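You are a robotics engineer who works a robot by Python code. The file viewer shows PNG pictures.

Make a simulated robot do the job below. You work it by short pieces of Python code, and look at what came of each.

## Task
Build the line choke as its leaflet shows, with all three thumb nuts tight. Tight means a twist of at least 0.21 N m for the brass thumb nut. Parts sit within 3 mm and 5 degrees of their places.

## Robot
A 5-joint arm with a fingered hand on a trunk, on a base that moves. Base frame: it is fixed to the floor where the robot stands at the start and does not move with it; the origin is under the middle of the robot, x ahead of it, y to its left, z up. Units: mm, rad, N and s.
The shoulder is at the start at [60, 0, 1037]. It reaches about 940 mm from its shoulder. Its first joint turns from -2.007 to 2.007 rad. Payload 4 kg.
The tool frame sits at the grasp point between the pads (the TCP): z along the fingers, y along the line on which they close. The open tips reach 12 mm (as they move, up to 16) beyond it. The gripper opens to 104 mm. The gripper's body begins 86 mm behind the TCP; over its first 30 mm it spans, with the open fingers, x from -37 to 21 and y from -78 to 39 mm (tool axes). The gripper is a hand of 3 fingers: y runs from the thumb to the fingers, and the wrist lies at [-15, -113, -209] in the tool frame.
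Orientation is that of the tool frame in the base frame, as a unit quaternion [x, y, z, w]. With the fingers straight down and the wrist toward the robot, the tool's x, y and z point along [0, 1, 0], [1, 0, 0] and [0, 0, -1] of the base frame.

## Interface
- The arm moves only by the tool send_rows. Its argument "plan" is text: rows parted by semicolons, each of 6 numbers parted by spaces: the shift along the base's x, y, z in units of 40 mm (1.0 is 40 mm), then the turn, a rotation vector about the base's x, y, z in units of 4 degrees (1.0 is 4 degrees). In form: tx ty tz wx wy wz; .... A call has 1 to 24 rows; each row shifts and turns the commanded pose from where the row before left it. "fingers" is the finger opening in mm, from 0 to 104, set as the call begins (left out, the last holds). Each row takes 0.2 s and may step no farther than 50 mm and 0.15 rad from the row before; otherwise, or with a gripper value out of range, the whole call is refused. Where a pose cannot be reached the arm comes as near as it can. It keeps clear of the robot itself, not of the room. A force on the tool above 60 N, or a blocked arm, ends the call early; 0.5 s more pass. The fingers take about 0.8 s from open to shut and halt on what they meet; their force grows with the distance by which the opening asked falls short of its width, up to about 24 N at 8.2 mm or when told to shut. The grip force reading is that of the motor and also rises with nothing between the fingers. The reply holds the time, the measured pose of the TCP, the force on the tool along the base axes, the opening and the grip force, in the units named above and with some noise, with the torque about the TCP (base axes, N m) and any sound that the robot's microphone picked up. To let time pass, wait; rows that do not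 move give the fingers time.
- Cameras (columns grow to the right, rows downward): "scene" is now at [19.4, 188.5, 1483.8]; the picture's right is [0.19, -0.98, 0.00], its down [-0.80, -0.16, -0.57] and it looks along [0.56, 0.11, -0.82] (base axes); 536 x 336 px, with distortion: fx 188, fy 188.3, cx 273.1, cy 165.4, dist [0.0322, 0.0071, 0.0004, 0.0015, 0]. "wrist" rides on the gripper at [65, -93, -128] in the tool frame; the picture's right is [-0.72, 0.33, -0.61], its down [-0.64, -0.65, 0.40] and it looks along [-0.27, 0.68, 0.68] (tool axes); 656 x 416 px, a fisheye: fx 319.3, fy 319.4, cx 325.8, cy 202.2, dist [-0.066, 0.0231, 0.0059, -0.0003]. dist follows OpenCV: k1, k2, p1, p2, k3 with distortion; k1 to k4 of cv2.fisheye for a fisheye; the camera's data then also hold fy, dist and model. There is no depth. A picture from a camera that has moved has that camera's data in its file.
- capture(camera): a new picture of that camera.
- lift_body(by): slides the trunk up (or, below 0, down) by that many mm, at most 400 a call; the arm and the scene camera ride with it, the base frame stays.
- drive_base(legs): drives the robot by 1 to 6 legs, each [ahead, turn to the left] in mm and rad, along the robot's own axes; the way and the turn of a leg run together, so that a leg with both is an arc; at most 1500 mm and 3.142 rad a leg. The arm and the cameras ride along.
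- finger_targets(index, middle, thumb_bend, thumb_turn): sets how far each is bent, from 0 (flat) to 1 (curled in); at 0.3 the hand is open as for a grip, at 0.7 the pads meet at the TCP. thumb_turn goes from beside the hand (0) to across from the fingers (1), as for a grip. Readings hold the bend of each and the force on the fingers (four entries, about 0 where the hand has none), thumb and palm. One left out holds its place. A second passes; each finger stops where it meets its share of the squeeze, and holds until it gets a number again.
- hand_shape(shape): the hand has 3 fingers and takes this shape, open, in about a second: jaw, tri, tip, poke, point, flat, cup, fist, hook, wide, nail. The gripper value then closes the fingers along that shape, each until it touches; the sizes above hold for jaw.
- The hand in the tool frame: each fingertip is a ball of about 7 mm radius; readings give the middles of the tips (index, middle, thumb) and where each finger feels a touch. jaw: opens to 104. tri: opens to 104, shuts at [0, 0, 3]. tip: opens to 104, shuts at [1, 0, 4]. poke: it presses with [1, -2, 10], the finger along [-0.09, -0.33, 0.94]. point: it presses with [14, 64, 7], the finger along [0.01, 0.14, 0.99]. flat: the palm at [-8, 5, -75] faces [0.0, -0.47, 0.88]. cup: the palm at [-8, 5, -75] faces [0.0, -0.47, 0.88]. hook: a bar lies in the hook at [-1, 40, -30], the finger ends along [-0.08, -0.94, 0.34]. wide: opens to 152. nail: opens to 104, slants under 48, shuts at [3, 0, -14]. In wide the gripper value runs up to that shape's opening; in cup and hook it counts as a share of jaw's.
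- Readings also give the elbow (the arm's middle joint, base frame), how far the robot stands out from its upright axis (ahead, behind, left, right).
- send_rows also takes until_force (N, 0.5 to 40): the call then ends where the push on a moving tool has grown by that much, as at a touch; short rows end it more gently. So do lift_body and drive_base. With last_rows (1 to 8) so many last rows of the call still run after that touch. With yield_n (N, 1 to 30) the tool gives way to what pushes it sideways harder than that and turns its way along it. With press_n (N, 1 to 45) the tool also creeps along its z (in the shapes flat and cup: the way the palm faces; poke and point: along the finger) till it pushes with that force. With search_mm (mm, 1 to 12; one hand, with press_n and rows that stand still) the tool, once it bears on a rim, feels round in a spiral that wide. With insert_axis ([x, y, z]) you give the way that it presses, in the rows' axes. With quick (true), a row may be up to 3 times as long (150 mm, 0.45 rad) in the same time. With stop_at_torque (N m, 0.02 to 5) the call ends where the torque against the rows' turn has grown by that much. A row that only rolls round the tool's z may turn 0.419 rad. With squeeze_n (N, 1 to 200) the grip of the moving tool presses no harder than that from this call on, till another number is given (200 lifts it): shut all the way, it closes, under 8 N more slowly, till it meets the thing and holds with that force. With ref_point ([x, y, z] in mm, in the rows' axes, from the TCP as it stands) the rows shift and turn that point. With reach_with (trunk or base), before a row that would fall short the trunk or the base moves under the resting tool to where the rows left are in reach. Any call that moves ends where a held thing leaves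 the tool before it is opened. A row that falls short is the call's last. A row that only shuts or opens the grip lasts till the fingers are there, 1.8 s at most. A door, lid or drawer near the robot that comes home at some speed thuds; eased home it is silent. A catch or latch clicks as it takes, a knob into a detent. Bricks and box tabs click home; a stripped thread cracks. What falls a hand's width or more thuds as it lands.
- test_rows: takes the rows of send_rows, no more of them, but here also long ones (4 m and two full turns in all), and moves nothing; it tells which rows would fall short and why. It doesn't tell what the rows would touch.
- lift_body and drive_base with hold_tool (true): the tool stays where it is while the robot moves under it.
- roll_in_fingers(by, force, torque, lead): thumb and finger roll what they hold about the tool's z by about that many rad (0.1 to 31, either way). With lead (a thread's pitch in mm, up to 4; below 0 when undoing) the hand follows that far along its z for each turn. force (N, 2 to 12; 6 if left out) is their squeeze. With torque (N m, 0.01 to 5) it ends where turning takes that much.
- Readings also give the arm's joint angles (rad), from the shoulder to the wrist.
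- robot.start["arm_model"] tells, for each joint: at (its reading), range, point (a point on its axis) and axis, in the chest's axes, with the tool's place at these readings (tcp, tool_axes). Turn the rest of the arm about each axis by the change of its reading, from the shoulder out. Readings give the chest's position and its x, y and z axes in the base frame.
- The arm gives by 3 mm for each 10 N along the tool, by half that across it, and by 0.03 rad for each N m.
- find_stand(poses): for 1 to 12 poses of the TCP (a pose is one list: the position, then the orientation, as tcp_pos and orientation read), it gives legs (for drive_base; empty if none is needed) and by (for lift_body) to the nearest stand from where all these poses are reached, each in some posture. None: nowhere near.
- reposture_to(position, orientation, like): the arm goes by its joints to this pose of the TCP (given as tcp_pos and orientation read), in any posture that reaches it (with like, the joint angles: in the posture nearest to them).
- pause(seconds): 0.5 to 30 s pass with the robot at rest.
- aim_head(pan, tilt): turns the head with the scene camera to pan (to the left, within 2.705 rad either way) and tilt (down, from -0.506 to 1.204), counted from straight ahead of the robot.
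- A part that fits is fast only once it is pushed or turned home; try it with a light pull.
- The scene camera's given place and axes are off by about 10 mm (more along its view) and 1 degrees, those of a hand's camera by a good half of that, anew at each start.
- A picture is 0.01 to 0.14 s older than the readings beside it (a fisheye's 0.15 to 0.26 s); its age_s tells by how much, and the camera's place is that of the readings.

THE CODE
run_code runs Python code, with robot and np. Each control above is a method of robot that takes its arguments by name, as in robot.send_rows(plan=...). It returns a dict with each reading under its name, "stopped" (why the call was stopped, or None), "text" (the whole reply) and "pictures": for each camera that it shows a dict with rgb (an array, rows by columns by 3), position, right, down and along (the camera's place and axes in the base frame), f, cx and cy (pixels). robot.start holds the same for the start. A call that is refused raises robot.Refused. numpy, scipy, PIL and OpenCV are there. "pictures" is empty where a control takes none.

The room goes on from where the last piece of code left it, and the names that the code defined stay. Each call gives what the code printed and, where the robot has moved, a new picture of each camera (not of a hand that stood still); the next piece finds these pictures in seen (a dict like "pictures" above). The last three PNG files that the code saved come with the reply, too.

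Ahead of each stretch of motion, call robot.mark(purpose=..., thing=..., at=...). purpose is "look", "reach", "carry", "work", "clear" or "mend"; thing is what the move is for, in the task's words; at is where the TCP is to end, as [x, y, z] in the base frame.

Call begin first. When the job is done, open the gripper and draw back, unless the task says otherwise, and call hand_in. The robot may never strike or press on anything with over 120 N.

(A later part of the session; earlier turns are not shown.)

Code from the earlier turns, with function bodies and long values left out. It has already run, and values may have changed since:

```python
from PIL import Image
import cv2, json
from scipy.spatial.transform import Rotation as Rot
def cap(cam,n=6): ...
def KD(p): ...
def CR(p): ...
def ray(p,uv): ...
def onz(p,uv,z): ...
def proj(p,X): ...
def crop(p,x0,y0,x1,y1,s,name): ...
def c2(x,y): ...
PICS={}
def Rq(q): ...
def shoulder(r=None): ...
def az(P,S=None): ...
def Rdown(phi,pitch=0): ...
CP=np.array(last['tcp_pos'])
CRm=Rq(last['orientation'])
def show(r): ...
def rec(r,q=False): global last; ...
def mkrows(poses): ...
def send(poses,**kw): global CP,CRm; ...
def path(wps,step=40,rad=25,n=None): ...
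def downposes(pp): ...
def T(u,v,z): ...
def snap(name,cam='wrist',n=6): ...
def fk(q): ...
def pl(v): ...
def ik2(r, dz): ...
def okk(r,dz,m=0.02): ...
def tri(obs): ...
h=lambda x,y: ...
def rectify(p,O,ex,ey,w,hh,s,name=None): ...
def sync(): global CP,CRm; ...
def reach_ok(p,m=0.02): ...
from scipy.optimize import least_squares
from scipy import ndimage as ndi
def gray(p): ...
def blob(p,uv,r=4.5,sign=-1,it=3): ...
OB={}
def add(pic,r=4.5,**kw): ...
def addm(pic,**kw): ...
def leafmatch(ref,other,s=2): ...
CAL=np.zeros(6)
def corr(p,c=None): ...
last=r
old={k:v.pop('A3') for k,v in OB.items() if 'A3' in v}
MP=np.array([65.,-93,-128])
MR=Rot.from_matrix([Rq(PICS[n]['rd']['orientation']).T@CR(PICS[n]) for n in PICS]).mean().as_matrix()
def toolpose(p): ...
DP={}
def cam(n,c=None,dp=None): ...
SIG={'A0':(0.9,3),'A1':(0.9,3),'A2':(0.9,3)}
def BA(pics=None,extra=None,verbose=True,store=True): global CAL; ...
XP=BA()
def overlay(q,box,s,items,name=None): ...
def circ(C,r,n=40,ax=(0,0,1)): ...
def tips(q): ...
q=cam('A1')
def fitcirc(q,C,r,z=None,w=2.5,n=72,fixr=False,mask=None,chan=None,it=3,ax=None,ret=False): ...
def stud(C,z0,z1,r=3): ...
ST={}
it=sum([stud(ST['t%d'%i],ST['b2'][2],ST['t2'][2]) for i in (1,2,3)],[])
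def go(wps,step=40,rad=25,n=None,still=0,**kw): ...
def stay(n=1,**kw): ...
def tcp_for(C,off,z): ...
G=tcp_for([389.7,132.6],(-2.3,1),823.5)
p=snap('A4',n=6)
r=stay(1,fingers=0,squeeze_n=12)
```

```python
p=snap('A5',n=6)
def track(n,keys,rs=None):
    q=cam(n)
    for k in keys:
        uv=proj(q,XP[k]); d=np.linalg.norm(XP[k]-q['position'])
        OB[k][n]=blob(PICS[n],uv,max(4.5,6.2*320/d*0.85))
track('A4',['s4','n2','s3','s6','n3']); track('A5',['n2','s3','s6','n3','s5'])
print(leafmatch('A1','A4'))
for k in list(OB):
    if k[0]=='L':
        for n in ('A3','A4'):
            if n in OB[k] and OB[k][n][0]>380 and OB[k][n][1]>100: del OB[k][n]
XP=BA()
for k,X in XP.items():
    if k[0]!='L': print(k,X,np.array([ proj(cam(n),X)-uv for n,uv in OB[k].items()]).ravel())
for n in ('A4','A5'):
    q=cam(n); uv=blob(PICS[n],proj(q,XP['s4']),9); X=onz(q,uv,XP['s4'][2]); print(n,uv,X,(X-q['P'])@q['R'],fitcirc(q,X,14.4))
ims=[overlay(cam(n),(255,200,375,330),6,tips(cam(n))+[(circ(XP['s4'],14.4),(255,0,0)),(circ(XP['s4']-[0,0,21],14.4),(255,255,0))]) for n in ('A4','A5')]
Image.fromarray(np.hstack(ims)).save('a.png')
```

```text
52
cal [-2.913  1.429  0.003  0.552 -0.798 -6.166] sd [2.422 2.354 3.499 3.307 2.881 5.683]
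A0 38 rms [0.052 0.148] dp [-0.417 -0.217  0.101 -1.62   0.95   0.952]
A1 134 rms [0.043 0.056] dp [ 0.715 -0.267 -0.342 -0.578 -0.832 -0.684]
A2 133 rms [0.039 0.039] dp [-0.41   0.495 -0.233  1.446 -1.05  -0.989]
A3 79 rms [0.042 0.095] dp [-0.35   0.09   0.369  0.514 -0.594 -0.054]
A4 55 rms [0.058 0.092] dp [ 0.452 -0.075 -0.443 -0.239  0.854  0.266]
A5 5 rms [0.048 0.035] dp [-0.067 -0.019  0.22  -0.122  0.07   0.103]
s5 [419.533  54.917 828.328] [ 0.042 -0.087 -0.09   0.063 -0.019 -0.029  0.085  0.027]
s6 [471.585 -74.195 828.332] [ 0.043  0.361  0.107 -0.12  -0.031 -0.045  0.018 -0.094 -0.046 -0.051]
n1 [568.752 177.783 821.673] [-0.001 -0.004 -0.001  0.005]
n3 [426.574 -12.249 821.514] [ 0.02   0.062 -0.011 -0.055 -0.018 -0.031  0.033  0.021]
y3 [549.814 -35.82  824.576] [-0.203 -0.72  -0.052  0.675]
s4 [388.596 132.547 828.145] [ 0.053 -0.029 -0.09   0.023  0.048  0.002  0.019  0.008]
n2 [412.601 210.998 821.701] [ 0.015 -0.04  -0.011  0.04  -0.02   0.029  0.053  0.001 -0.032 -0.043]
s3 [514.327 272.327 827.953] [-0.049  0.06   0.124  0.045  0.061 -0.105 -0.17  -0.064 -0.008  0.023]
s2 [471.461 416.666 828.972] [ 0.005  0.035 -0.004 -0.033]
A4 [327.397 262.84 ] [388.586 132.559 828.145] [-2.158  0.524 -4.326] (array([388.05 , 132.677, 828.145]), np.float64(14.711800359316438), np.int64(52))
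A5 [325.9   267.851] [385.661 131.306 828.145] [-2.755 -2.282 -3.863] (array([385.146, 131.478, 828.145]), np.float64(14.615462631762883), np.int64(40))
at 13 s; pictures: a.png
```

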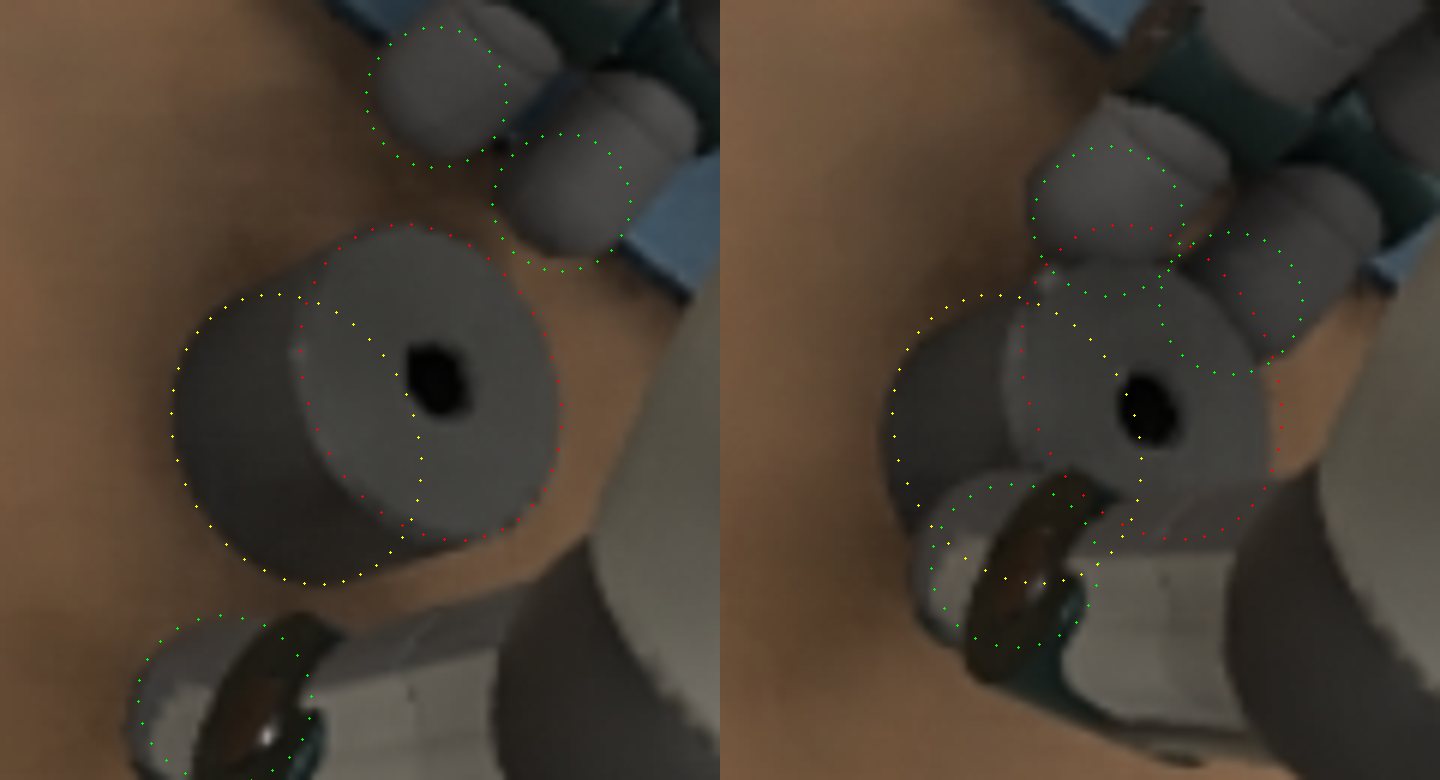

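```python
for k,obs in dict(t1=[('A0',h(13,267)),('A1',h(521,369)),('A2',h(585,326))],t2=[('A0',h(154,307)),('A1',h(641,462)),('A2',h(689,412))]).items():
    X,e=tri([(cam(n),uv) for n,uv in obs]); ST[k]=X; print(k,X)
G=tcp_for(ST['t1'],(-2.75,-2.3),968)
robot.mark(purpose='carry',thing='core slug onto left stud',at=[G[0],G[1],852])
r=go([CP+[0,0,50],[CP[0]+25,CP[1]+8,968],G],step=35,rad=40,still=3); print(r['fingertips'])
p=snap('B0',n=6); q=cam('B0')
overlay(q,(190,200,375,340),7,stud(ST['t1'],834.5,ST['t1'][2]),'a.png');
```

```text
t1 [479.989 164.051 921.709]
t2 [502.215  98.382 921.087]
t 14.8 stop stopped in row 7: the held thing left the tool; the commanded pose is now the measured one tcp [426.9, 149.4, 961.4] z [-0.002  0.004 -1.   ] F [1.1, -1.1, 0.0] T [0.02, -0.01, -0.01] w 2.9 gf 0.0 [0.1, 0.0, 0.0, 0.1, 0.0, 0.0]
    ["joints allow a turn about the tool's z of: [0.0, 0.0]", 'stopped in row 7: the held thing left the tool; the commanded pose is now the measured one']
[[6.0, 9.5, 4.3], [-11.2, 11.7, 3.7], [0.1, -9.8, 3.2]]
at 15 s; pictures: scene, wrist, a.png
```

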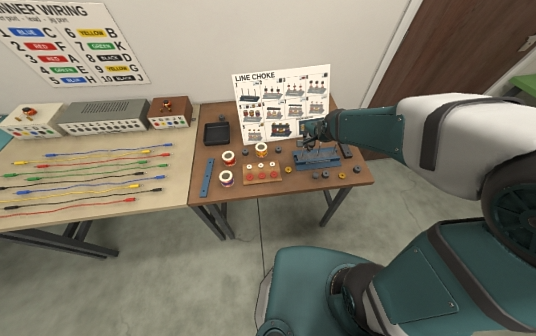

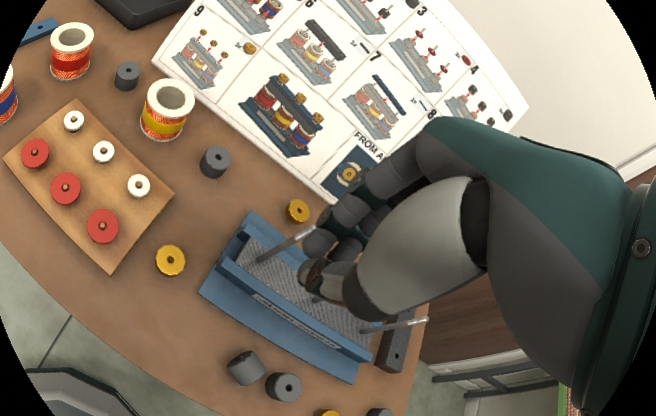

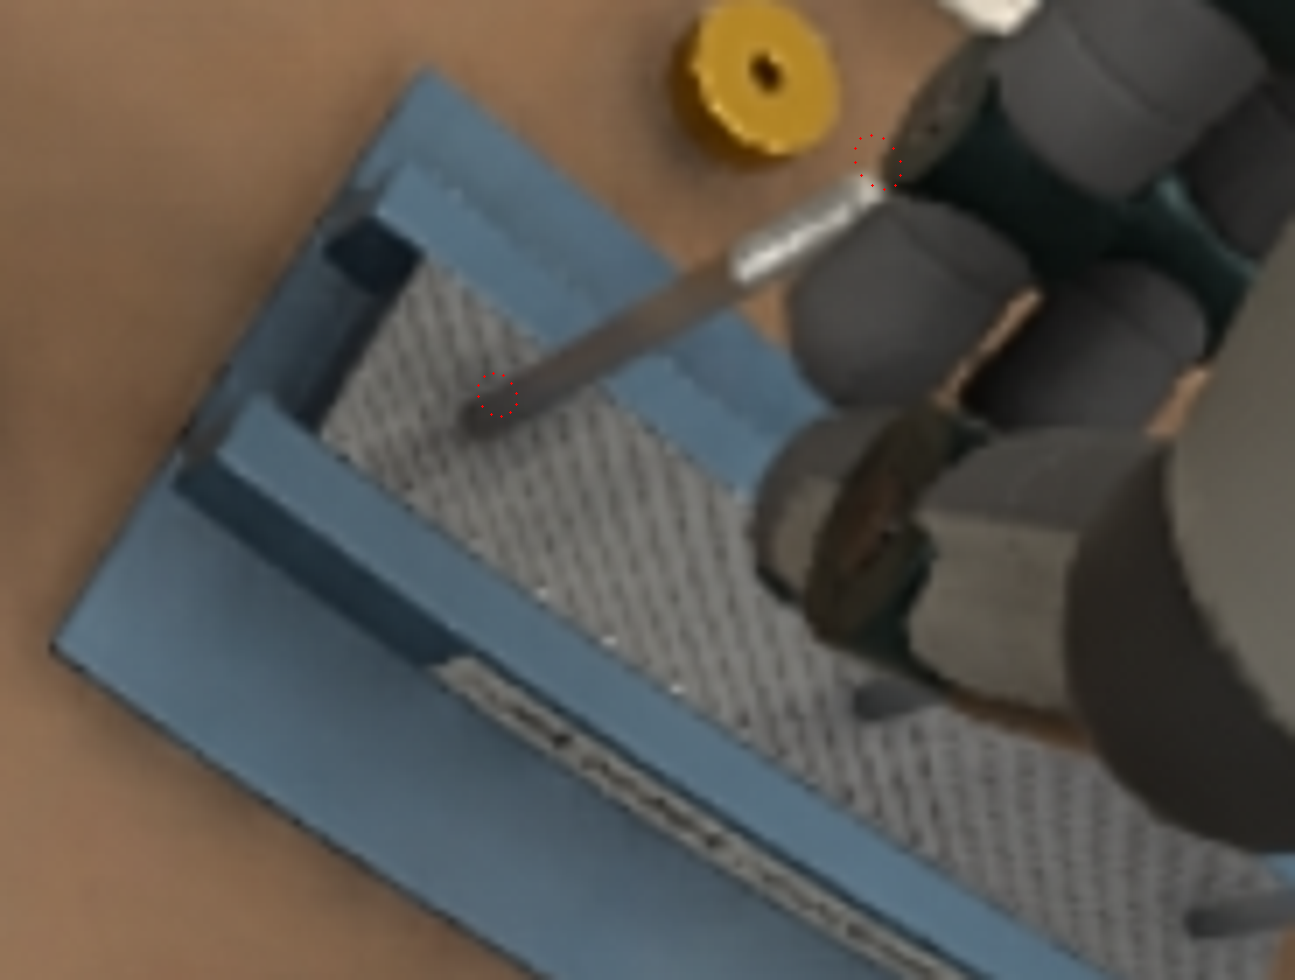

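```python
r=rec(robot.pause(seconds=1.5)); sync()
p=snap('B1',n=8); q=cam('B1')
overlay(q,(190,300,400,416),7,[(circ(XP['s5'],14.4),(255,0,0))],'a.png');
```

```text
t 16.3 stop None tcp [428.6, 151.1, 960.8] z [-0.002  0.004 -1.   ] F [0.3, 0.2, 0.4] T [-0.01, 0.0, -0.01] w 0.0 gf 12.0 [0.0, 0.1, 0.0, 0.0, 0.0, 0.2]
    ['mean force: [0.22, 0.15, -0.01]']
at 16 s; pictures: scene, wrist, a.png
```

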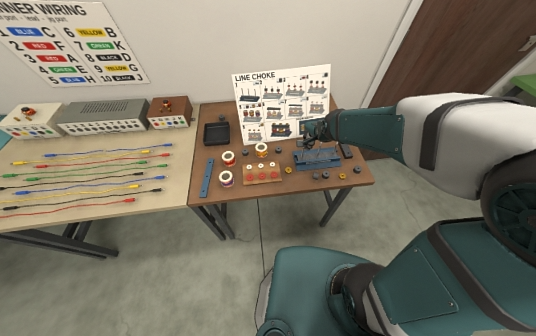

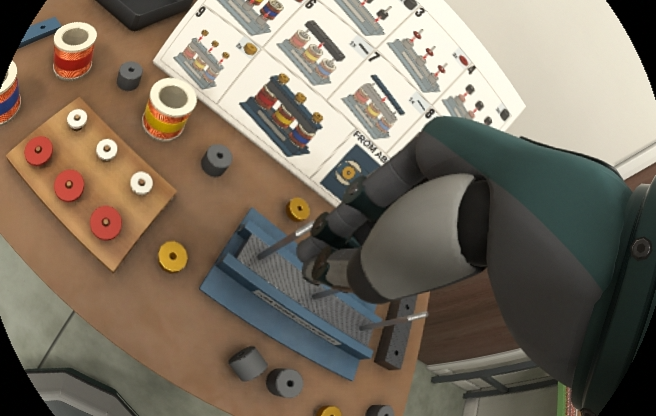

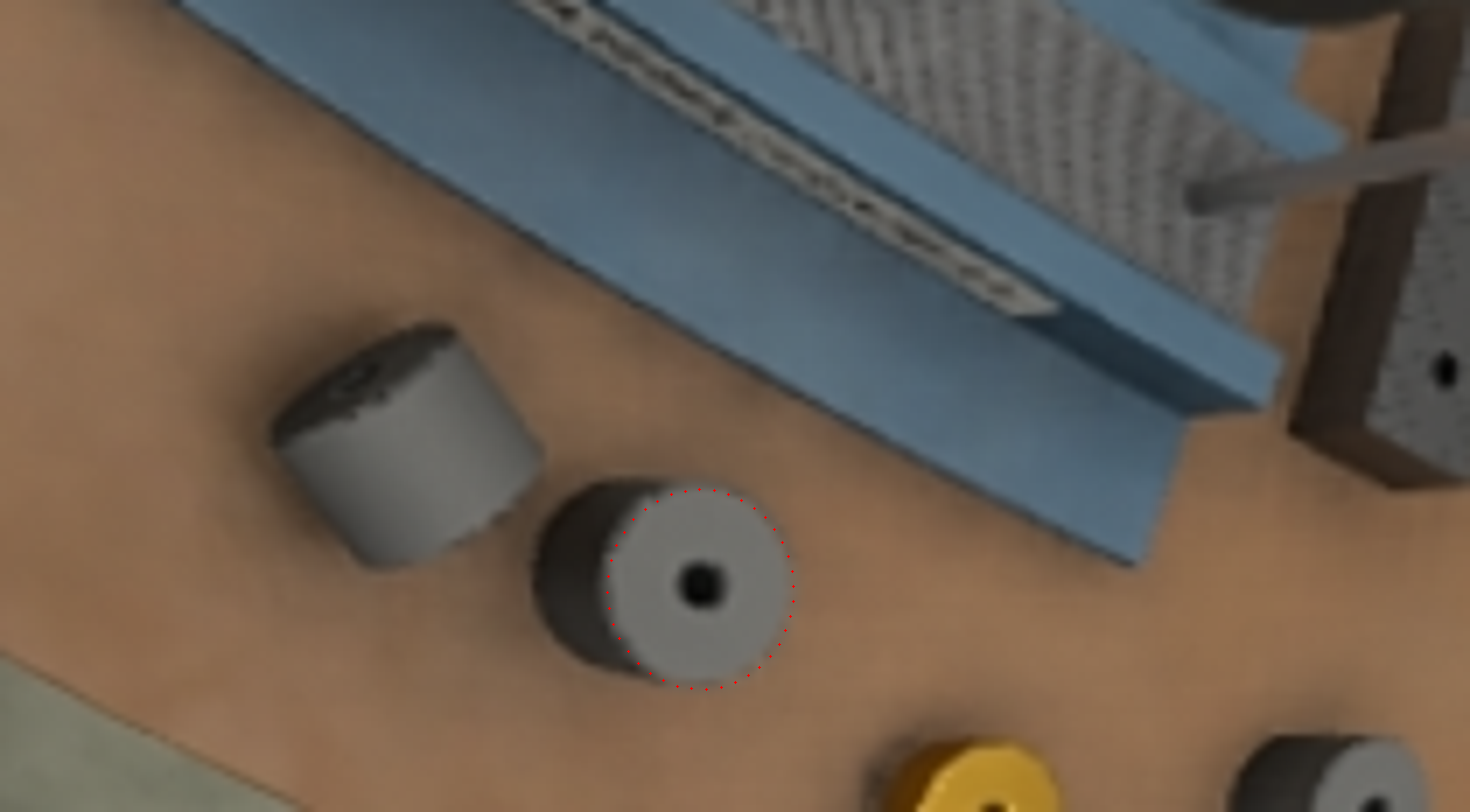

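```python
robot.mark(purpose='mend',thing='open the hand after the slipped slug',at=list(CP))
r=rec(robot.hand_shape(shape='tri')); print(r['text'])
p=snap('B2',n=6); q=cam('B2')
overlay(q,(230,130,450,400),4,tips(q),'a.png');
```

```text
t 17.2 stop None tcp [428.6, 151.1, 960.8] z [-0.002  0.004 -1.   ] F [-0.1, -0.4, -0.1] T [0.04, 0.01, -0.03] w 97.8 gf 0.0 [0.0, 0.0, 0.0, 0.0, 0.1, 0.1]
time_s: 17.2
tcp_pos: [428.6, 151.1, 960.8]
orientation: [0.591, 0.807, 0.001, -0.002]
ft_force: [-0.1, -0.4, -0.1]
ft_torque: [0.04, 0.01, -0.03]
width: 97.8
gripper_force: 0.0
shape: tri
bend: [0.34, 0.32, 0.32, 1.0]
finger forces: [0.0, 0.0, 0.0, 0.0, 0.1, 0.1]
fingertips: [[9.3, 54.4, 3.5], [-9.4, 56.7, 4.8], [0.0, -54.1, 3.1]]
joint angles: [-0.312, 0.003, 0.0, 2.286, 0.0, 0.208, 0.005]
elbow: [44.8, 13.0, 1375.9]
trunk travel left (down, up): [-550.0, 440.0]
robot x, y, heading: [-49.1, 3.1, -0.004]
stands out: [554.0, 286.0, 326.0, 326.0]
chest position: [-50.2, 0.1, 1036.5]
chest axes: [[1.0, -0.0018, 0.0], [0.0018, 1.0, -0.0001], [0.0, 0.0001, 1.0]]
head pan, tilt: [0.194, 0.958]
at 17 s; pictures: scene, wrist, a.png
```

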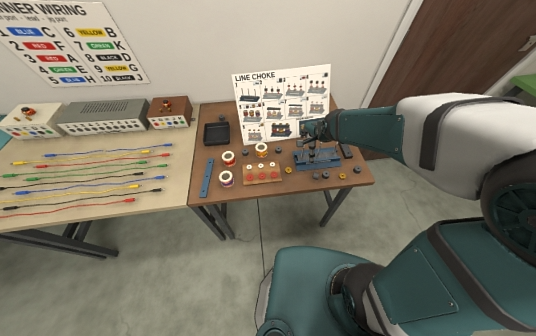

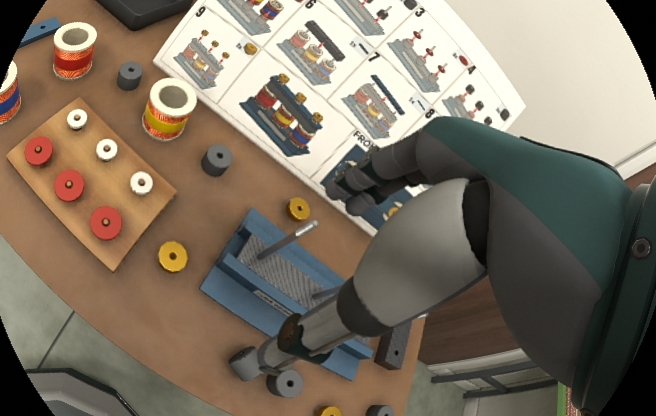

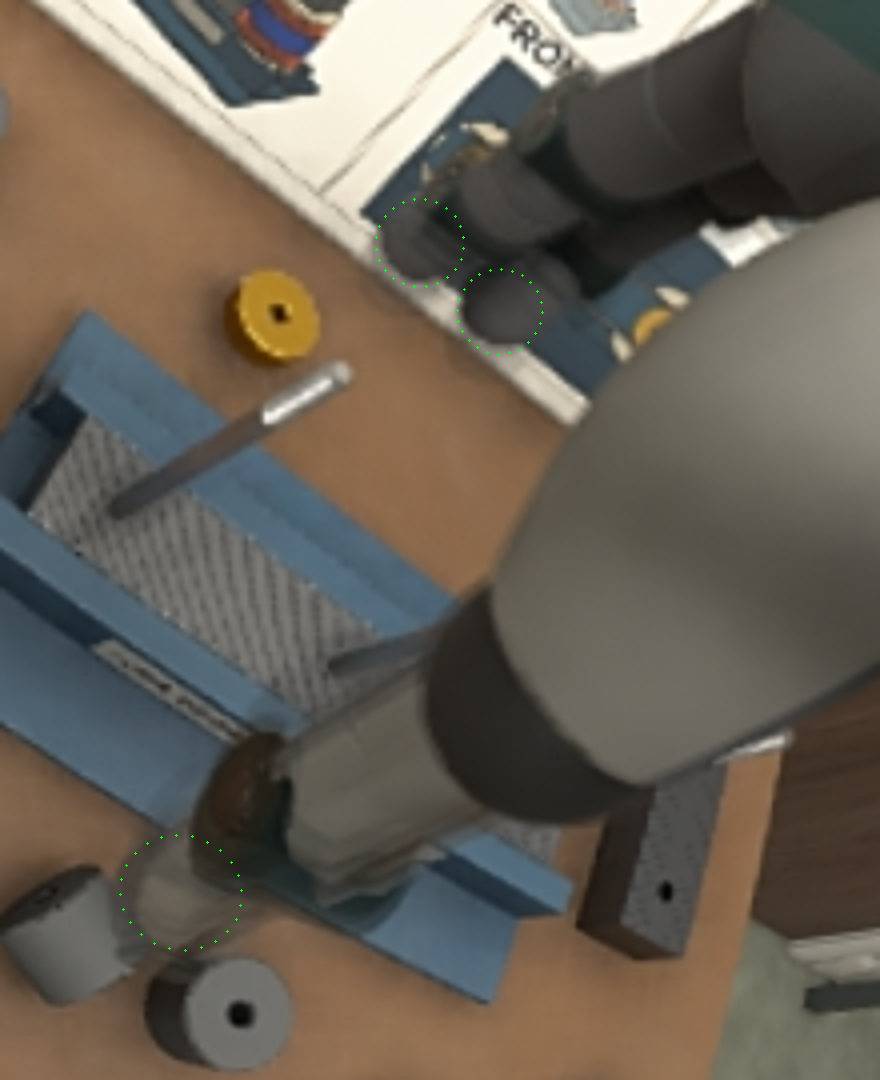

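```python
import time
def snap(name,cam='wrist',n=6,wait=0.5):
    if wait: time.sleep(wait)
    p=cap(cam,n); p['rd']={k:v for k,v in last.items() if k!='pictures'}; p['CP']=CP.copy(); p['CR']=CRm.copy()
    PICS[name]=p; return p
track('B1',['n2','s3','n1','s2']); print(leafmatch('A1','B1'))
for k in list(OB):
    if k[0]=='L' and 'B1' in OB[k] and OB[k]['B1'][0]>350 and OB[k]['B1'][1]>95: del OB[k]['B1']
uvA5=np.array([325.9,267.85])
c_old=CAL.copy()
tcp_uv=proj(cam('A4'),cam('A4')['P']+cam('A4')['R']@[0,0,3])+[0,-0.5]
TABLE=None
def extra(c,X,Q):
    q=Q['A5']; t=(onz(q,uvA5,X['s4'][2])-q['P'])@q['R']
    q=Q['A4']; e=proj(q,q['P']+q['R']@[0,0,3])-tcp_uv
    out=[(t[0]+4.5)/0.9,(t[1]-0.1)/0.6,e[0]/1.5,e[1]/1.5]
    if TABLE: out.append((X['s3'][2]-21-TABLE)/0.5)
    return np.array(out)
XP=BA(extra=extra)
for k,X in XP.items():
    if k[0]!='L': print(k,X)
G=tcp_for(XP['s3'],(0,0.8),870)
robot.mark(purpose='reach',thing='core slug',at=[G[0],G[1],817])
r=go([G+[-8,-25,85],G+[0,0,40],G],step=35,still=2,fingers=50); print(r['fingertips'])
p=snap('B3'); q=cam('B3')
uv=blob(p,proj(q,XP['s3']),8); print(onz(q,uv,XP['s3'][2]))
overlay(q,(225,170,405,350),6,tips(q)+[(circ(XP['s3'],14.5),(255,0,0)),(circ(XP['s3']-[0,0,21],14.5),(255,255,0))],'a.png');
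```

```text
107
cal [-3.962  3.669  2.555  1.647 -1.116 -2.723] sd [0.775 0.808 1.4   2.903 2.471 4.066]
A0 38 rms [0.055 0.149] dp [-0.169  0.255  0.033 -1.41   0.646  0.99 ]
A1 134 rms [0.047 0.061] dp [ 0.923 -0.19  -0.285 -0.263 -0.622 -0.532]
A2 133 rms [0.046 0.041] dp [-0.275  0.705 -0.154  1.839 -0.936 -0.768]
A3 79 rms [0.04  0.094] dp [-0.295  0.145  0.303  0.671 -0.381 -0.064]
A4 55 rms [0.057 0.093] dp [ 0.419 -0.051 -0.615 -0.192  0.961  0.248]
A5 5 rms [0.053 0.035] dp [-0.101 -0.003  0.069 -0.052  0.162  0.13 ]
B1 86 rms [0.054 0.06 ] dp [-0.171 -0.329  0.368 -0.461 -0.415 -0.177]
s5 [421.659  53.887 825.377]
s6 [473.291 -75.517 825.423]
n1 [571.564 176.53  818.335]
n3 [428.446 -13.381 818.587]
y3 [551.735 -37.387 821.531]
s4 [391.    131.719 825.078]
n2 [415.375 210.254 818.492]
s3 [517.253 271.227 824.82 ]
s2 [474.917 415.995 825.754]
t 19.7 stop None tcp [516.1, 270.2, 870.4] z [-0.006 -0.001 -1.   ] F [-0.5, 0.7, 0.5] T [-0.02, 0.04, 0.0] w 49.6 gf 0.1 [0.0, 0.0, 0.0, 0.0, 0.0, 0.0]
    ['mean force: [-0.27, 0.42, -0.5]', "joints allow a turn about the tool's z of: [0.0, 0.0]"]
[[9.2, 31.9, 3.5], [-8.4, 31.8, 4.0], [-0.3, -32.9, 3.4]]
[517.481 271.535 824.82 ]
at 20 s; pictures: scene, wrist, a.png
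```

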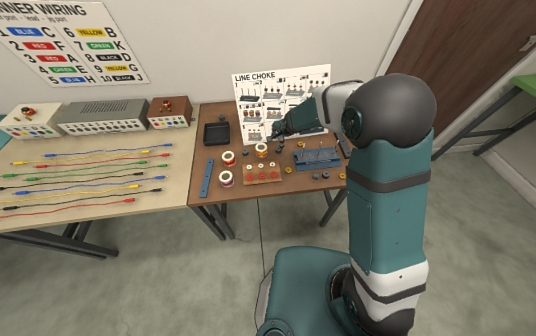

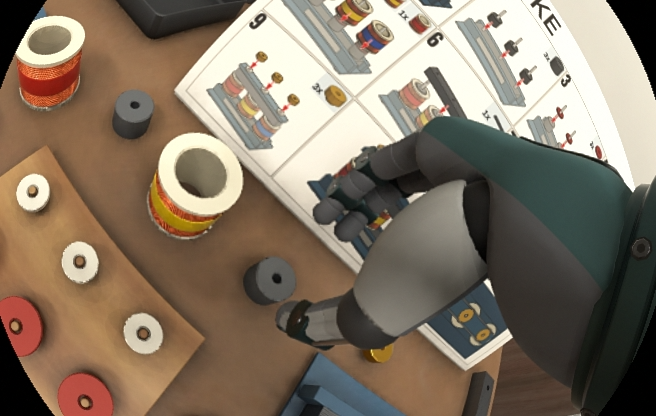

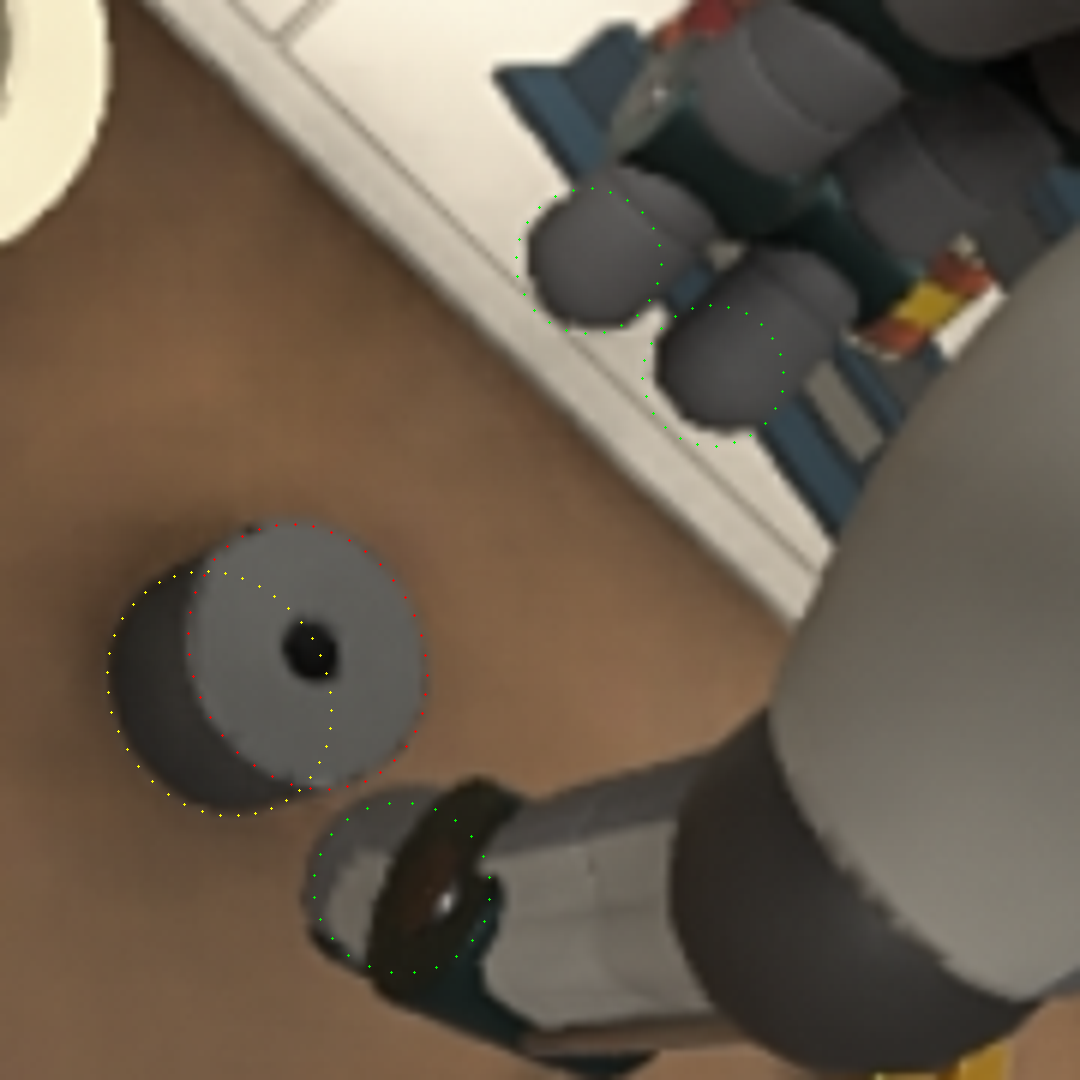

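```python
q=cam('B3')
for uv in ([225+300/6,170+195/6],[225+790/6,170+622/6]): print((onz(q,uv,804)-q['P'])@q['R'])
r=go([[CP[0],CP[1],826]],step=25)
r=go([[CP[0],CP[1],808]],n=9,until_force=2.5); print(r['fingertips'])
p=snap('B4'); q=cam('B4')
overlay(q,(255,190,375,330),6,tips(q)+[(circ(XP['s3'],14.5),(255,0,0)),(circ(XP['s3']-[0,0,21],14.5),(255,255,0))],'a.png');
```

```text
[23.752 65.557 66.008]
[-69.421  63.027  66.039]
t 20.7 stop None tcp [516.6, 268.9, 824.6] z [-0.005 -0.004 -1.   ] F [0.1, -0.3, 0.0] T [0.0, 0.0, 0.01] w 49.6 gf 0.2 [0.0, 0.1, 0.0, 0.1, 0.0, 0.1]
    ["joints allow a turn about the tool's z of: [0.0, 0.0]"]
t 23.1 stop stopped in row 9: the force on the tool changed by as much as was asked; the commanded pose now lies on the row's line, as far along as the tool got tcp [516.9, 270.0, 812.7] z [-0.005 -0.004 -1.   ] F [0.3, 0.2, 1.1] T [0.01, -0.08, 0.03] w 50.4 gf 0.0 [0.1, 1.4, 0.0, 0.1, 0.0, 0.0]
    ['touch: [-, [-13.0, 30.8, 11.9], -]', "joints allow a turn about the tool's z of: [0.0, 0.0]", "stopped in row 9: the force on the tool changed by as much as was asked; the commanded pose now lies on the row's line, as far along as the tool got"]
[[9.2, 31.9, 3.5], [-8.4, 31.8, 4.0], [-0.3, -32.9, 3.4]]
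at 23 s; pictures: scene, wrist, a.png
```

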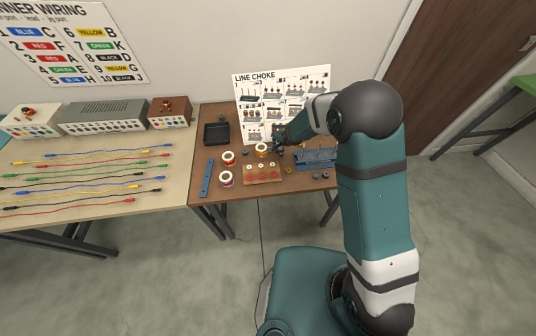

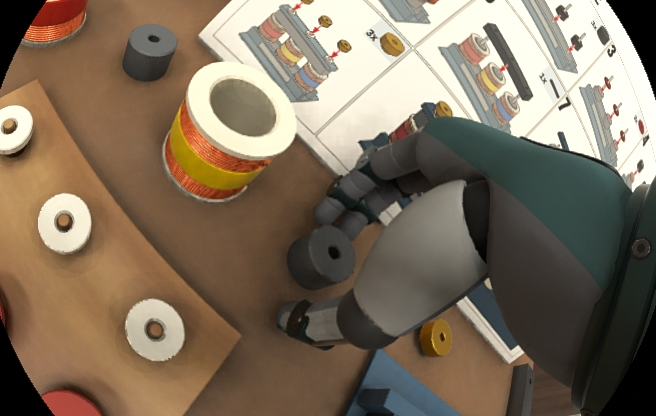

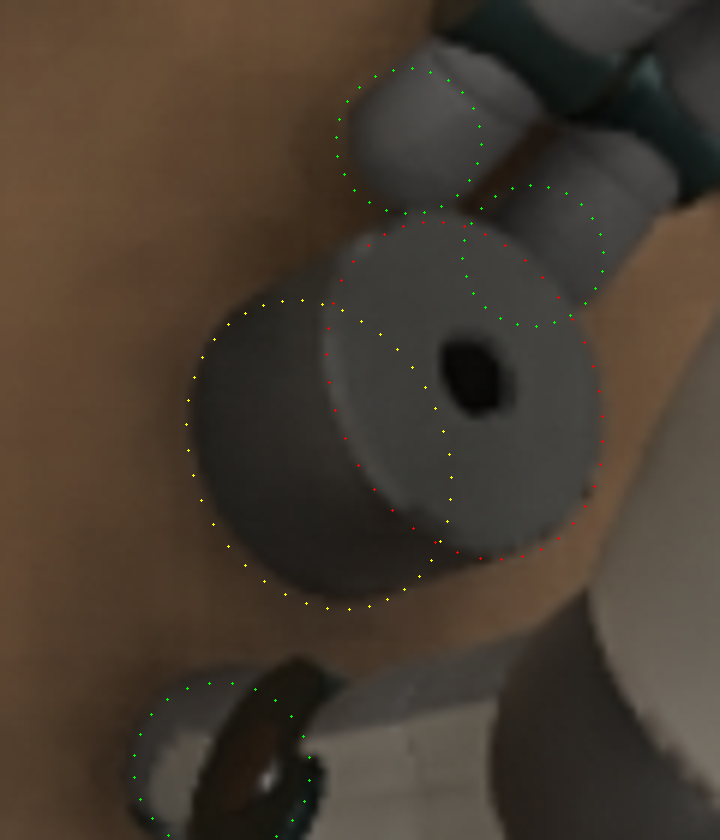

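```python
TABLE=801.0
track('B3',['s3','s2']); track('B4',['s3','s2','n1'])
def extra(c,X,Q):
    q=Q['A5']; t=(onz(q,uvA5,X['s4'][2])-q['P'])@q['R']
    q=Q['A4']; e=proj(q,q['P']+q['R']@[0,0,3])-tcp_uv
    return np.array([(t[0]+4.5)/1.5,(t[1]-0.1)/1.0,e[0]/2.5,e[1]/2.5,(X['s3'][2]-20.7-TABLE)/0.4])
XP=BA(extra=extra)
for k,X in XP.items():
    if k[0]!='L': print(k,X)
q=cam('B4'); t=(XP['s3']-q['P'])@q['R']; print('slug in tool',t)
d=q['R']@[t[0],t[1]-0.5,0]; d[2]=3
r=go([CP+d],n=1,still=1)
r=stay(1,fingers=0,squeeze_n=14); print(r['fingertips'])
p=snap('B5'); q=cam('B5')
def inhand(n,zt,r=9,guess=(0,0)):
    q=cam(n); uv=blob(PICS[n],proj(q,q['P']+q['R']@[guess[0],guess[1],zt]),r)
    d=ray(q,uv)@q['R']; o=(q['position']-q['P'])@q['R']
    return o+d*(zt-o[2])/d[2],uv
zt=q['P'][2]-XP['s3'][2]; t,uv=inhand('B5',zt); print(t,uv)
C=q['P']+q['R']@t
overlay(q,(255,190,375,330),6,tips(q)+[(circ(C,14.6),(255,0,0)),(circ(C-[0,0,20.5],14.6),(255,255,0))],'a.png');
```

```text
cal [-3.896  3.806  4.98   1.588 -0.725 -2.209] sd [0.931 0.799 0.696 2.195 2.174 2.355]
A0 38 rms [0.054 0.149] dp [-0.128  0.002  0.173 -1.613  0.325  0.694]
A1 134 rms [0.047 0.061] dp [ 0.954 -0.151 -0.157 -0.532 -1.064 -0.595]
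A2 133 rms [0.047 0.04 ] dp [-0.355  0.714 -0.039  1.645 -1.324 -0.653]
A3 79 rms [0.039 0.095] dp [-0.246  0.21   0.257  0.561 -0.337  0.086]
A4 55 rms [0.058 0.093] dp [ 0.459  0.03  -0.794 -0.373  1.12   0.391]
A5 5 rms [0.048 0.033] dp [-0.06   0.083 -0.132 -0.262  0.257  0.272]
B1 86 rms [0.055 0.061] dp [-0.006 -0.243  0.419 -0.645 -0.718 -0.094]
B3 2 rms [0.107 0.026] dp [-0.142  0.089  0.445  0.09   0.054  0.484]
B4 3 rms [0.059 0.065] dp [-0.15  -0.343 -0.417  0.627  0.242 -0.981]
s5 [422.049  53.833 822.449]
s6 [473.711 -75.853 822.488]
n1 [572.458 176.681 815.353]
n3 [428.805 -13.569 815.66 ]
y3 [552.377 -37.721 818.554]
s4 [391.344 131.834 822.2  ]
n2 [415.858 210.536 815.534]
s3 [518.045 271.638 821.846]
s2 [476.672 418.198 821.152]
slug in tool [ 1.125  2.151 -9.699]
t 23.6 stop None tcp [517.2, 270.2, 815.6] z [ 0.004  0.002 -1.   ] F [0.0, 0.3, -0.9] T [-0.02, 0.01, 0.04] w 50.4 gf 0.0 [0.1, 0.0, 0.1, 0.0, 0.1, 0.0]
    ["joints allow a turn about the tool's z of: [0.0, 0.0]"]
t 25.3 stop None tcp [517.4, 270.4, 815.2] z [ 0.004  0.002 -1.   ] F [-0.7, 0.0, -0.2] T [-0.04, -0.01, -0.02] w 24.5 gf 10.6 [3.4, 3.3, 0.1, 0.0, 7.1, 0.0]
    ['mean force: [0.1, 0.03, -0.06]', 'touch: [[5.6, 14.2, 3.2], [-7.0, 14.5, 3.6], [-1.0, -12.8, 2.5]]', "joints allow a turn about the tool's z of: [0.0, 0.0]"]
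[[9.1, 18.1, 2.3], [-9.3, 18.9, 2.5], [0.5, -19.3, 3.5]]
[ 0.304 -1.128 -6.407] [328.395 260.206]
at 25 s; pictures: scene, wrist, a.png
```

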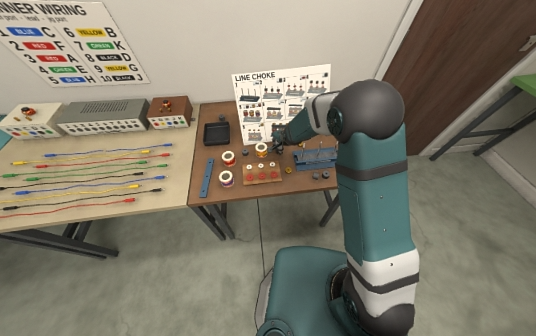

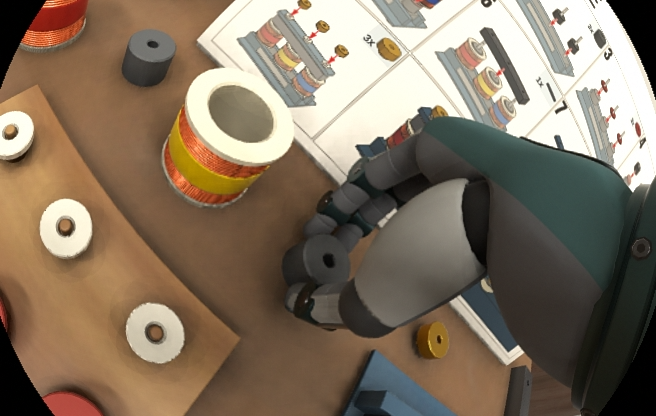

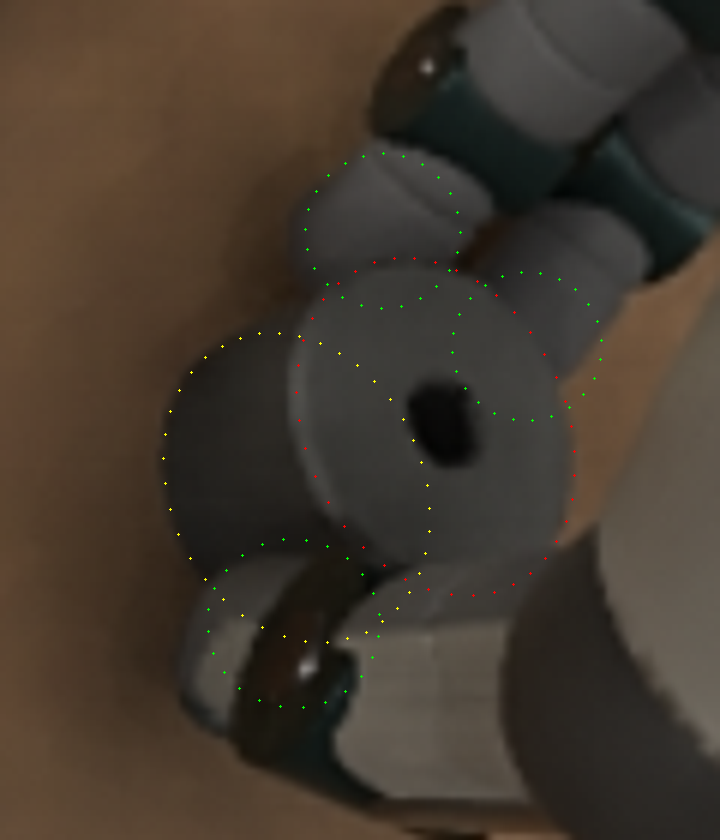

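```python
for k,obs in dict(t1=[('A0',h(13,267)),('A1',h(521,369)),('A2',h(585,326))],t2=[('A0',h(154,307)),('A1',h(641,462)),('A2',h(689,412))]).items():
    X,e=tri([(cam(n),uv) for n,uv in obs]); ST[k]=X; print(k,X)
G=tcp_for(ST['t1'],(0.3,-1.3),960)
robot.mark(purpose='carry',thing='core slug onto left stud',at=[G[0],G[1],845])
r=go([[CP[0],CP[1],960],G],step=30,rad=60,still=2); print(r['fingertips'])
p=snap('B6',n=6); q=cam('B6')
t,uv=inhand('B6',-6.4); print(t,uv)
overlay(q,(190,200,375,340),7,stud(ST['t1'],829,ST['t1'][2]),'a.png');
```

```text
t1 [483.242 163.108 916.003]
t2 [505.281  97.12  915.369]
t 28.0 stop None tcp [483.2, 160.4, 958.9] z [ 0.001  0.002 -1.   ] F [-0.3, 0.1, -0.9] T [-0.02, -0.04, -0.06] w 22.7 gf 13.8 [6.5, 5.5, 0.0, 0.1, 11.9, 0.0]
    ['mean force: [0.03, -0.18, -0.9]', 'touch: [[7.5, 13.1, 4.6], [-7.2, 14.1, 2.4], [0.2, -13.8, 3.4]]', "joints allow a turn about the tool's z of: [0.0, 0.0]"]
[[8.4, 16.7, 4.0], [-9.3, 18.9, 2.5], [0.8, -19.8, 3.4]]
[ 0.196  0.951 -6.4  ] [329.891 257.166]
at 28 s; pictures: scene, wrist, a.png
```

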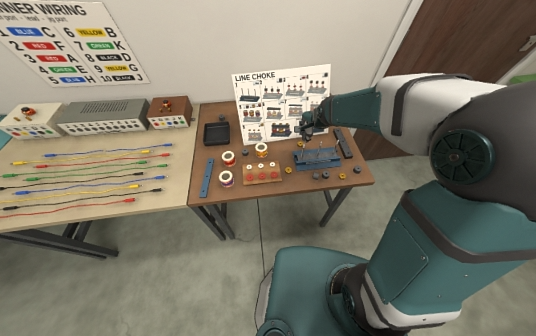

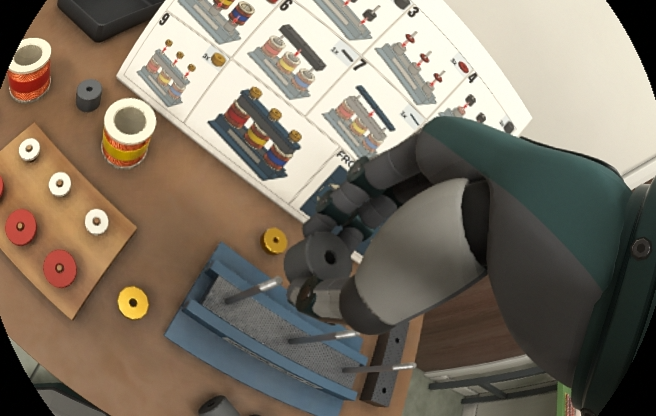

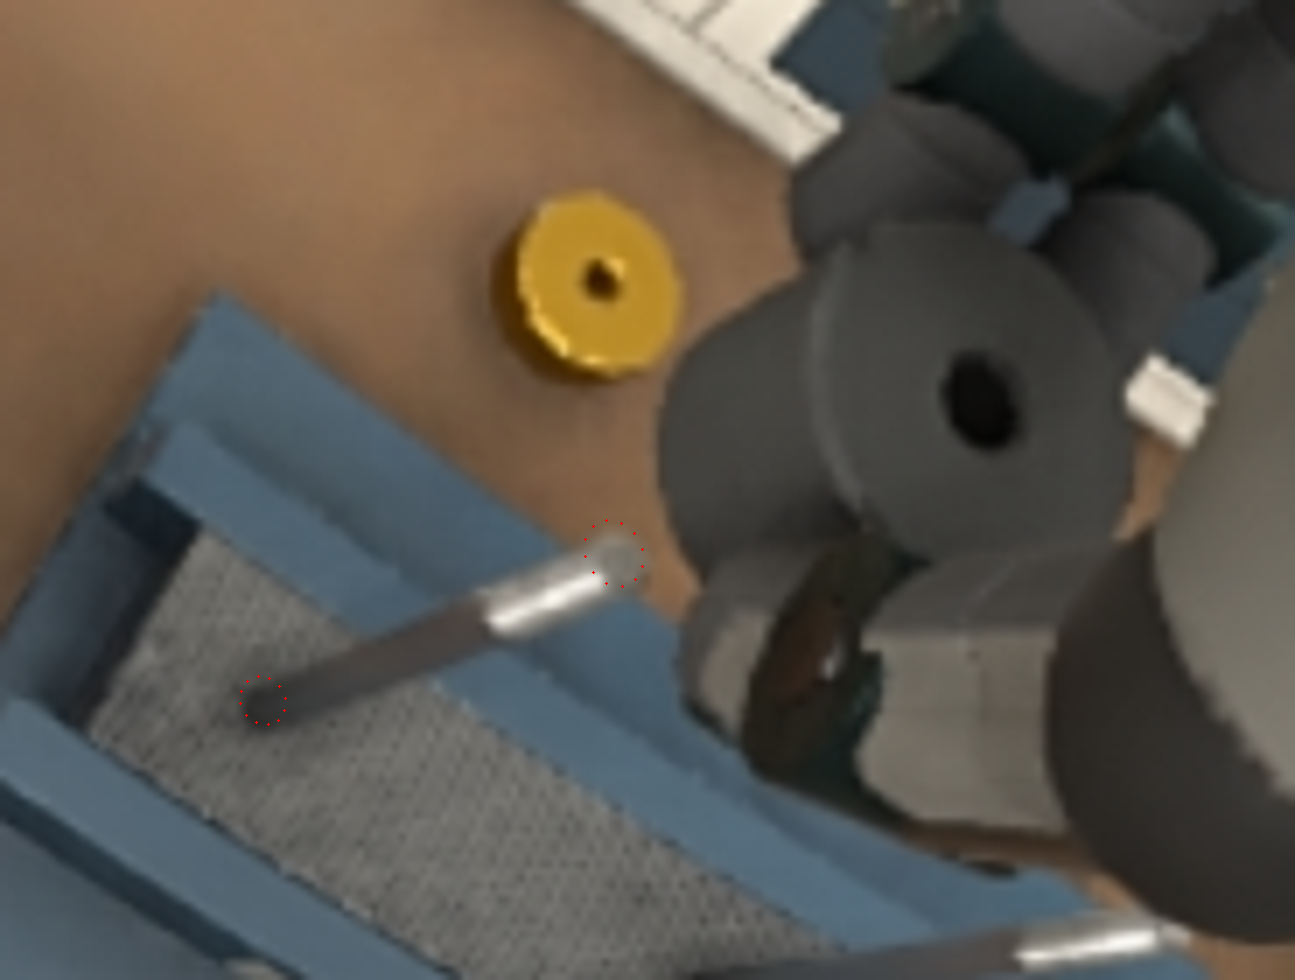

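```python
from matplotlib.path import Path as MPath
```

```text
Traceback (most recent call last):
  File "code24", line 2, in <module>
    from matplotlib.path import Path as MPath
ModuleNotFoundError: No module named 'matplotlib'
at 28 s; pictures: none, as the robot has not moved
```

```python
HAND=np.array([[432,105],[520,120],[656,170],[656,416],[560,416],[480,290],[380,345],[300,355],[270,325],[275,240],[305,195],[350,150]],np.float32)
def inhandmask(uv,m=10): return cv2.pointPolygonTest(HAND,(float(uv[0]),float(uv[1])),True)>-m
def leaftrack(n):
    leafmatch('A1',n)
    for k in list(OB):
        if k[0]=='L' and n in OB[k] and (inhandmask(OB[k][n]) or OB[k][n][1]<8): del OB[k][n]
    return sum(n in v for k,v in OB.items() if k[0]=='L')
def sample(q,uv,order=1):
    img=q['rgb'].astype(float); return np.stack([ndi.map_coordinates(img[...,k],[uv[...,1],uv[...,0]],order=order,mode='nearest') for k in range(3)],-1)
def studaxis(q,C,zs,r=3.0,w=6):
    # lateral offset of the stud's shaft (mid of both edges) at heights zs; returns image points on the axis
    d=np.array(C[:2])-q['position'][:2]; d/=np.linalg.norm(d); lat=np.array([-d[1],d[0],0]); t=np.linspace(-w,w,int(20*w+1)); out=[]
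    for z in zs:
        X=np.array([C[0],C[1],0])+t[None,:,None]*lat+(z+np.linspace(-3,3,7))[:,None,None]*np.array([0,0,1.])
        v=sample(q,proj(q,X.reshape(-1,3)).reshape(7,len(t),2),3).mean(0)
        g=np.linalg.norm(ndi.gaussian_filter1d(v,2,axis=0,order=1),axis=1)
        best=None
        for k in range(int(20*r)-6,int(20*r)+7):
            s=np.sqrt(g[:-k]*g[k:]); i=s.argmax()
            if best is None or s[i]>best[0]: best=(s[i],(t[i]+t[i+k])/2,k/10)
        out.append(best)
    return np.array(out),lat
print(leaftrack('B6')); track('B6',['n1','n2','s2'])
XP=BA(extra=extra)
ST['t3']=onz(cam('A0'),h(309,350),915.7)
for k in ('t1','t2','t3'):
    for n in ('A0','A1','A2','B1','B6'):
        q=cam(n); zs=[z for z in np.arange(838,895,8)]
        zs=[z for z in zs if n=='A0' or not inhandmask(proj(q,[ST[k][0],ST[k][1],z]),-12)]
        if not zs: continue
        o,lat=studaxis(q,ST[k],zs); print(k,n,lat[:2],o[:,1],np.median(o[:,2]))
q=cam('B6')
print(onz(q,[277.9,279.9],915.7),fitcirc(q,onz(q,[277.9,279.9],915.7),2.4,w=1.2))
overlay(q,(215,260,420,390),7,sum([stud(ST[k],829,915.7) for k in ('t1','t2','t3')],[]),'a.png');
```

```text
79
cal [-4.055  3.905  4.877  1.89   0.549 -0.971] sd [0.921 0.794 0.672 2.1   2.051 2.275]
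A0 38 rms [0.053 0.149] dp [-0.261 -0.342  0.053 -2.181  0.908  0.455]
A1 134 rms [0.047 0.057] dp [ 0.954 -0.42  -0.154 -0.652 -1.201 -0.668]
A2 133 rms [0.049 0.044] dp [-0.363  0.531 -0.009  1.488 -1.437 -0.784]
A3 79 rms [0.046 0.097] dp [-0.255  0.105  0.265  0.496 -0.421  0.015]
A4 55 rms [0.068 0.095] dp [ 0.413 -0.015 -0.812 -0.42   1.057  0.338]
A5 5 rms [0.05  0.028] dp [-0.11   0.037 -0.145 -0.315  0.277  0.274]
B1 86 rms [0.055 0.063] dp [ 0.043 -0.464  0.47  -0.788 -0.818 -0.186]
B3 2 rms [0.184 0.022] dp [-0.001 -0.1    0.46  -0.26  -0.074  0.907]
B4 3 rms [0.06  0.086] dp [-0.125 -0.456 -0.256  0.817  0.299 -0.91 ]
B6 82 rms [0.086 0.087] dp [-0.067  0.964 -0.17   0.684  0.294 -0.24 ]
t1 A0 [-0.882  0.471] [ 0.5   0.5   0.3   0.55  0.3   0.4   0.35 -0.1 ] 5.8
t1 A1 [-0.124  0.992] [-0.1   0.05 -0.05  0.1   0.    0.    0.    0.5 ] 5.6
t1 A2 [-0.096  0.995] [-0.2  -0.2  -0.1   0.05 -0.05 -0.05  0.05  0.9 ] 5.7
t1 B1 [0.113 0.994] [-0.05 -0.05 -0.15 -0.1  -0.2  -0.2 ] 5.8
t1 B6 [0.291 0.957] [-0.2  -0.25 -0.25 -0.2  -0.2  -0.2  -0.5   0.1 ] 5.75
t2 A0 [-0.652  0.758] [ 0.3   0.25  0.05  0.1   0.2   0.2  -0.05 -0.5 ] 5.7
t2 A1 [0.22  0.975] [-0.3 -0.1 -0.3] 6.0
t2 B6 [0.615 0.789] [-0.7] 5.8
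t3 A0 [-0.191  0.982] [ 0.3  -0.2   0.   -0.05 -0.05 -0.25 -0.25 -0.9 ] 5.9
t3 B1 [0.597 0.802] [-0.1] 5.4
t3 B6 [0.744 0.668] [-0.55 -0.75 -0.9  -0.85 -0.75 -0.9  -0.2  -0.8 ] 6.25
[482.989 163.115 915.7  ] (array([483.518, 163.192, 915.7  ]), np.float64(2.3457554073777036), np.int64(53))
at 28 s; pictures: a.png
```

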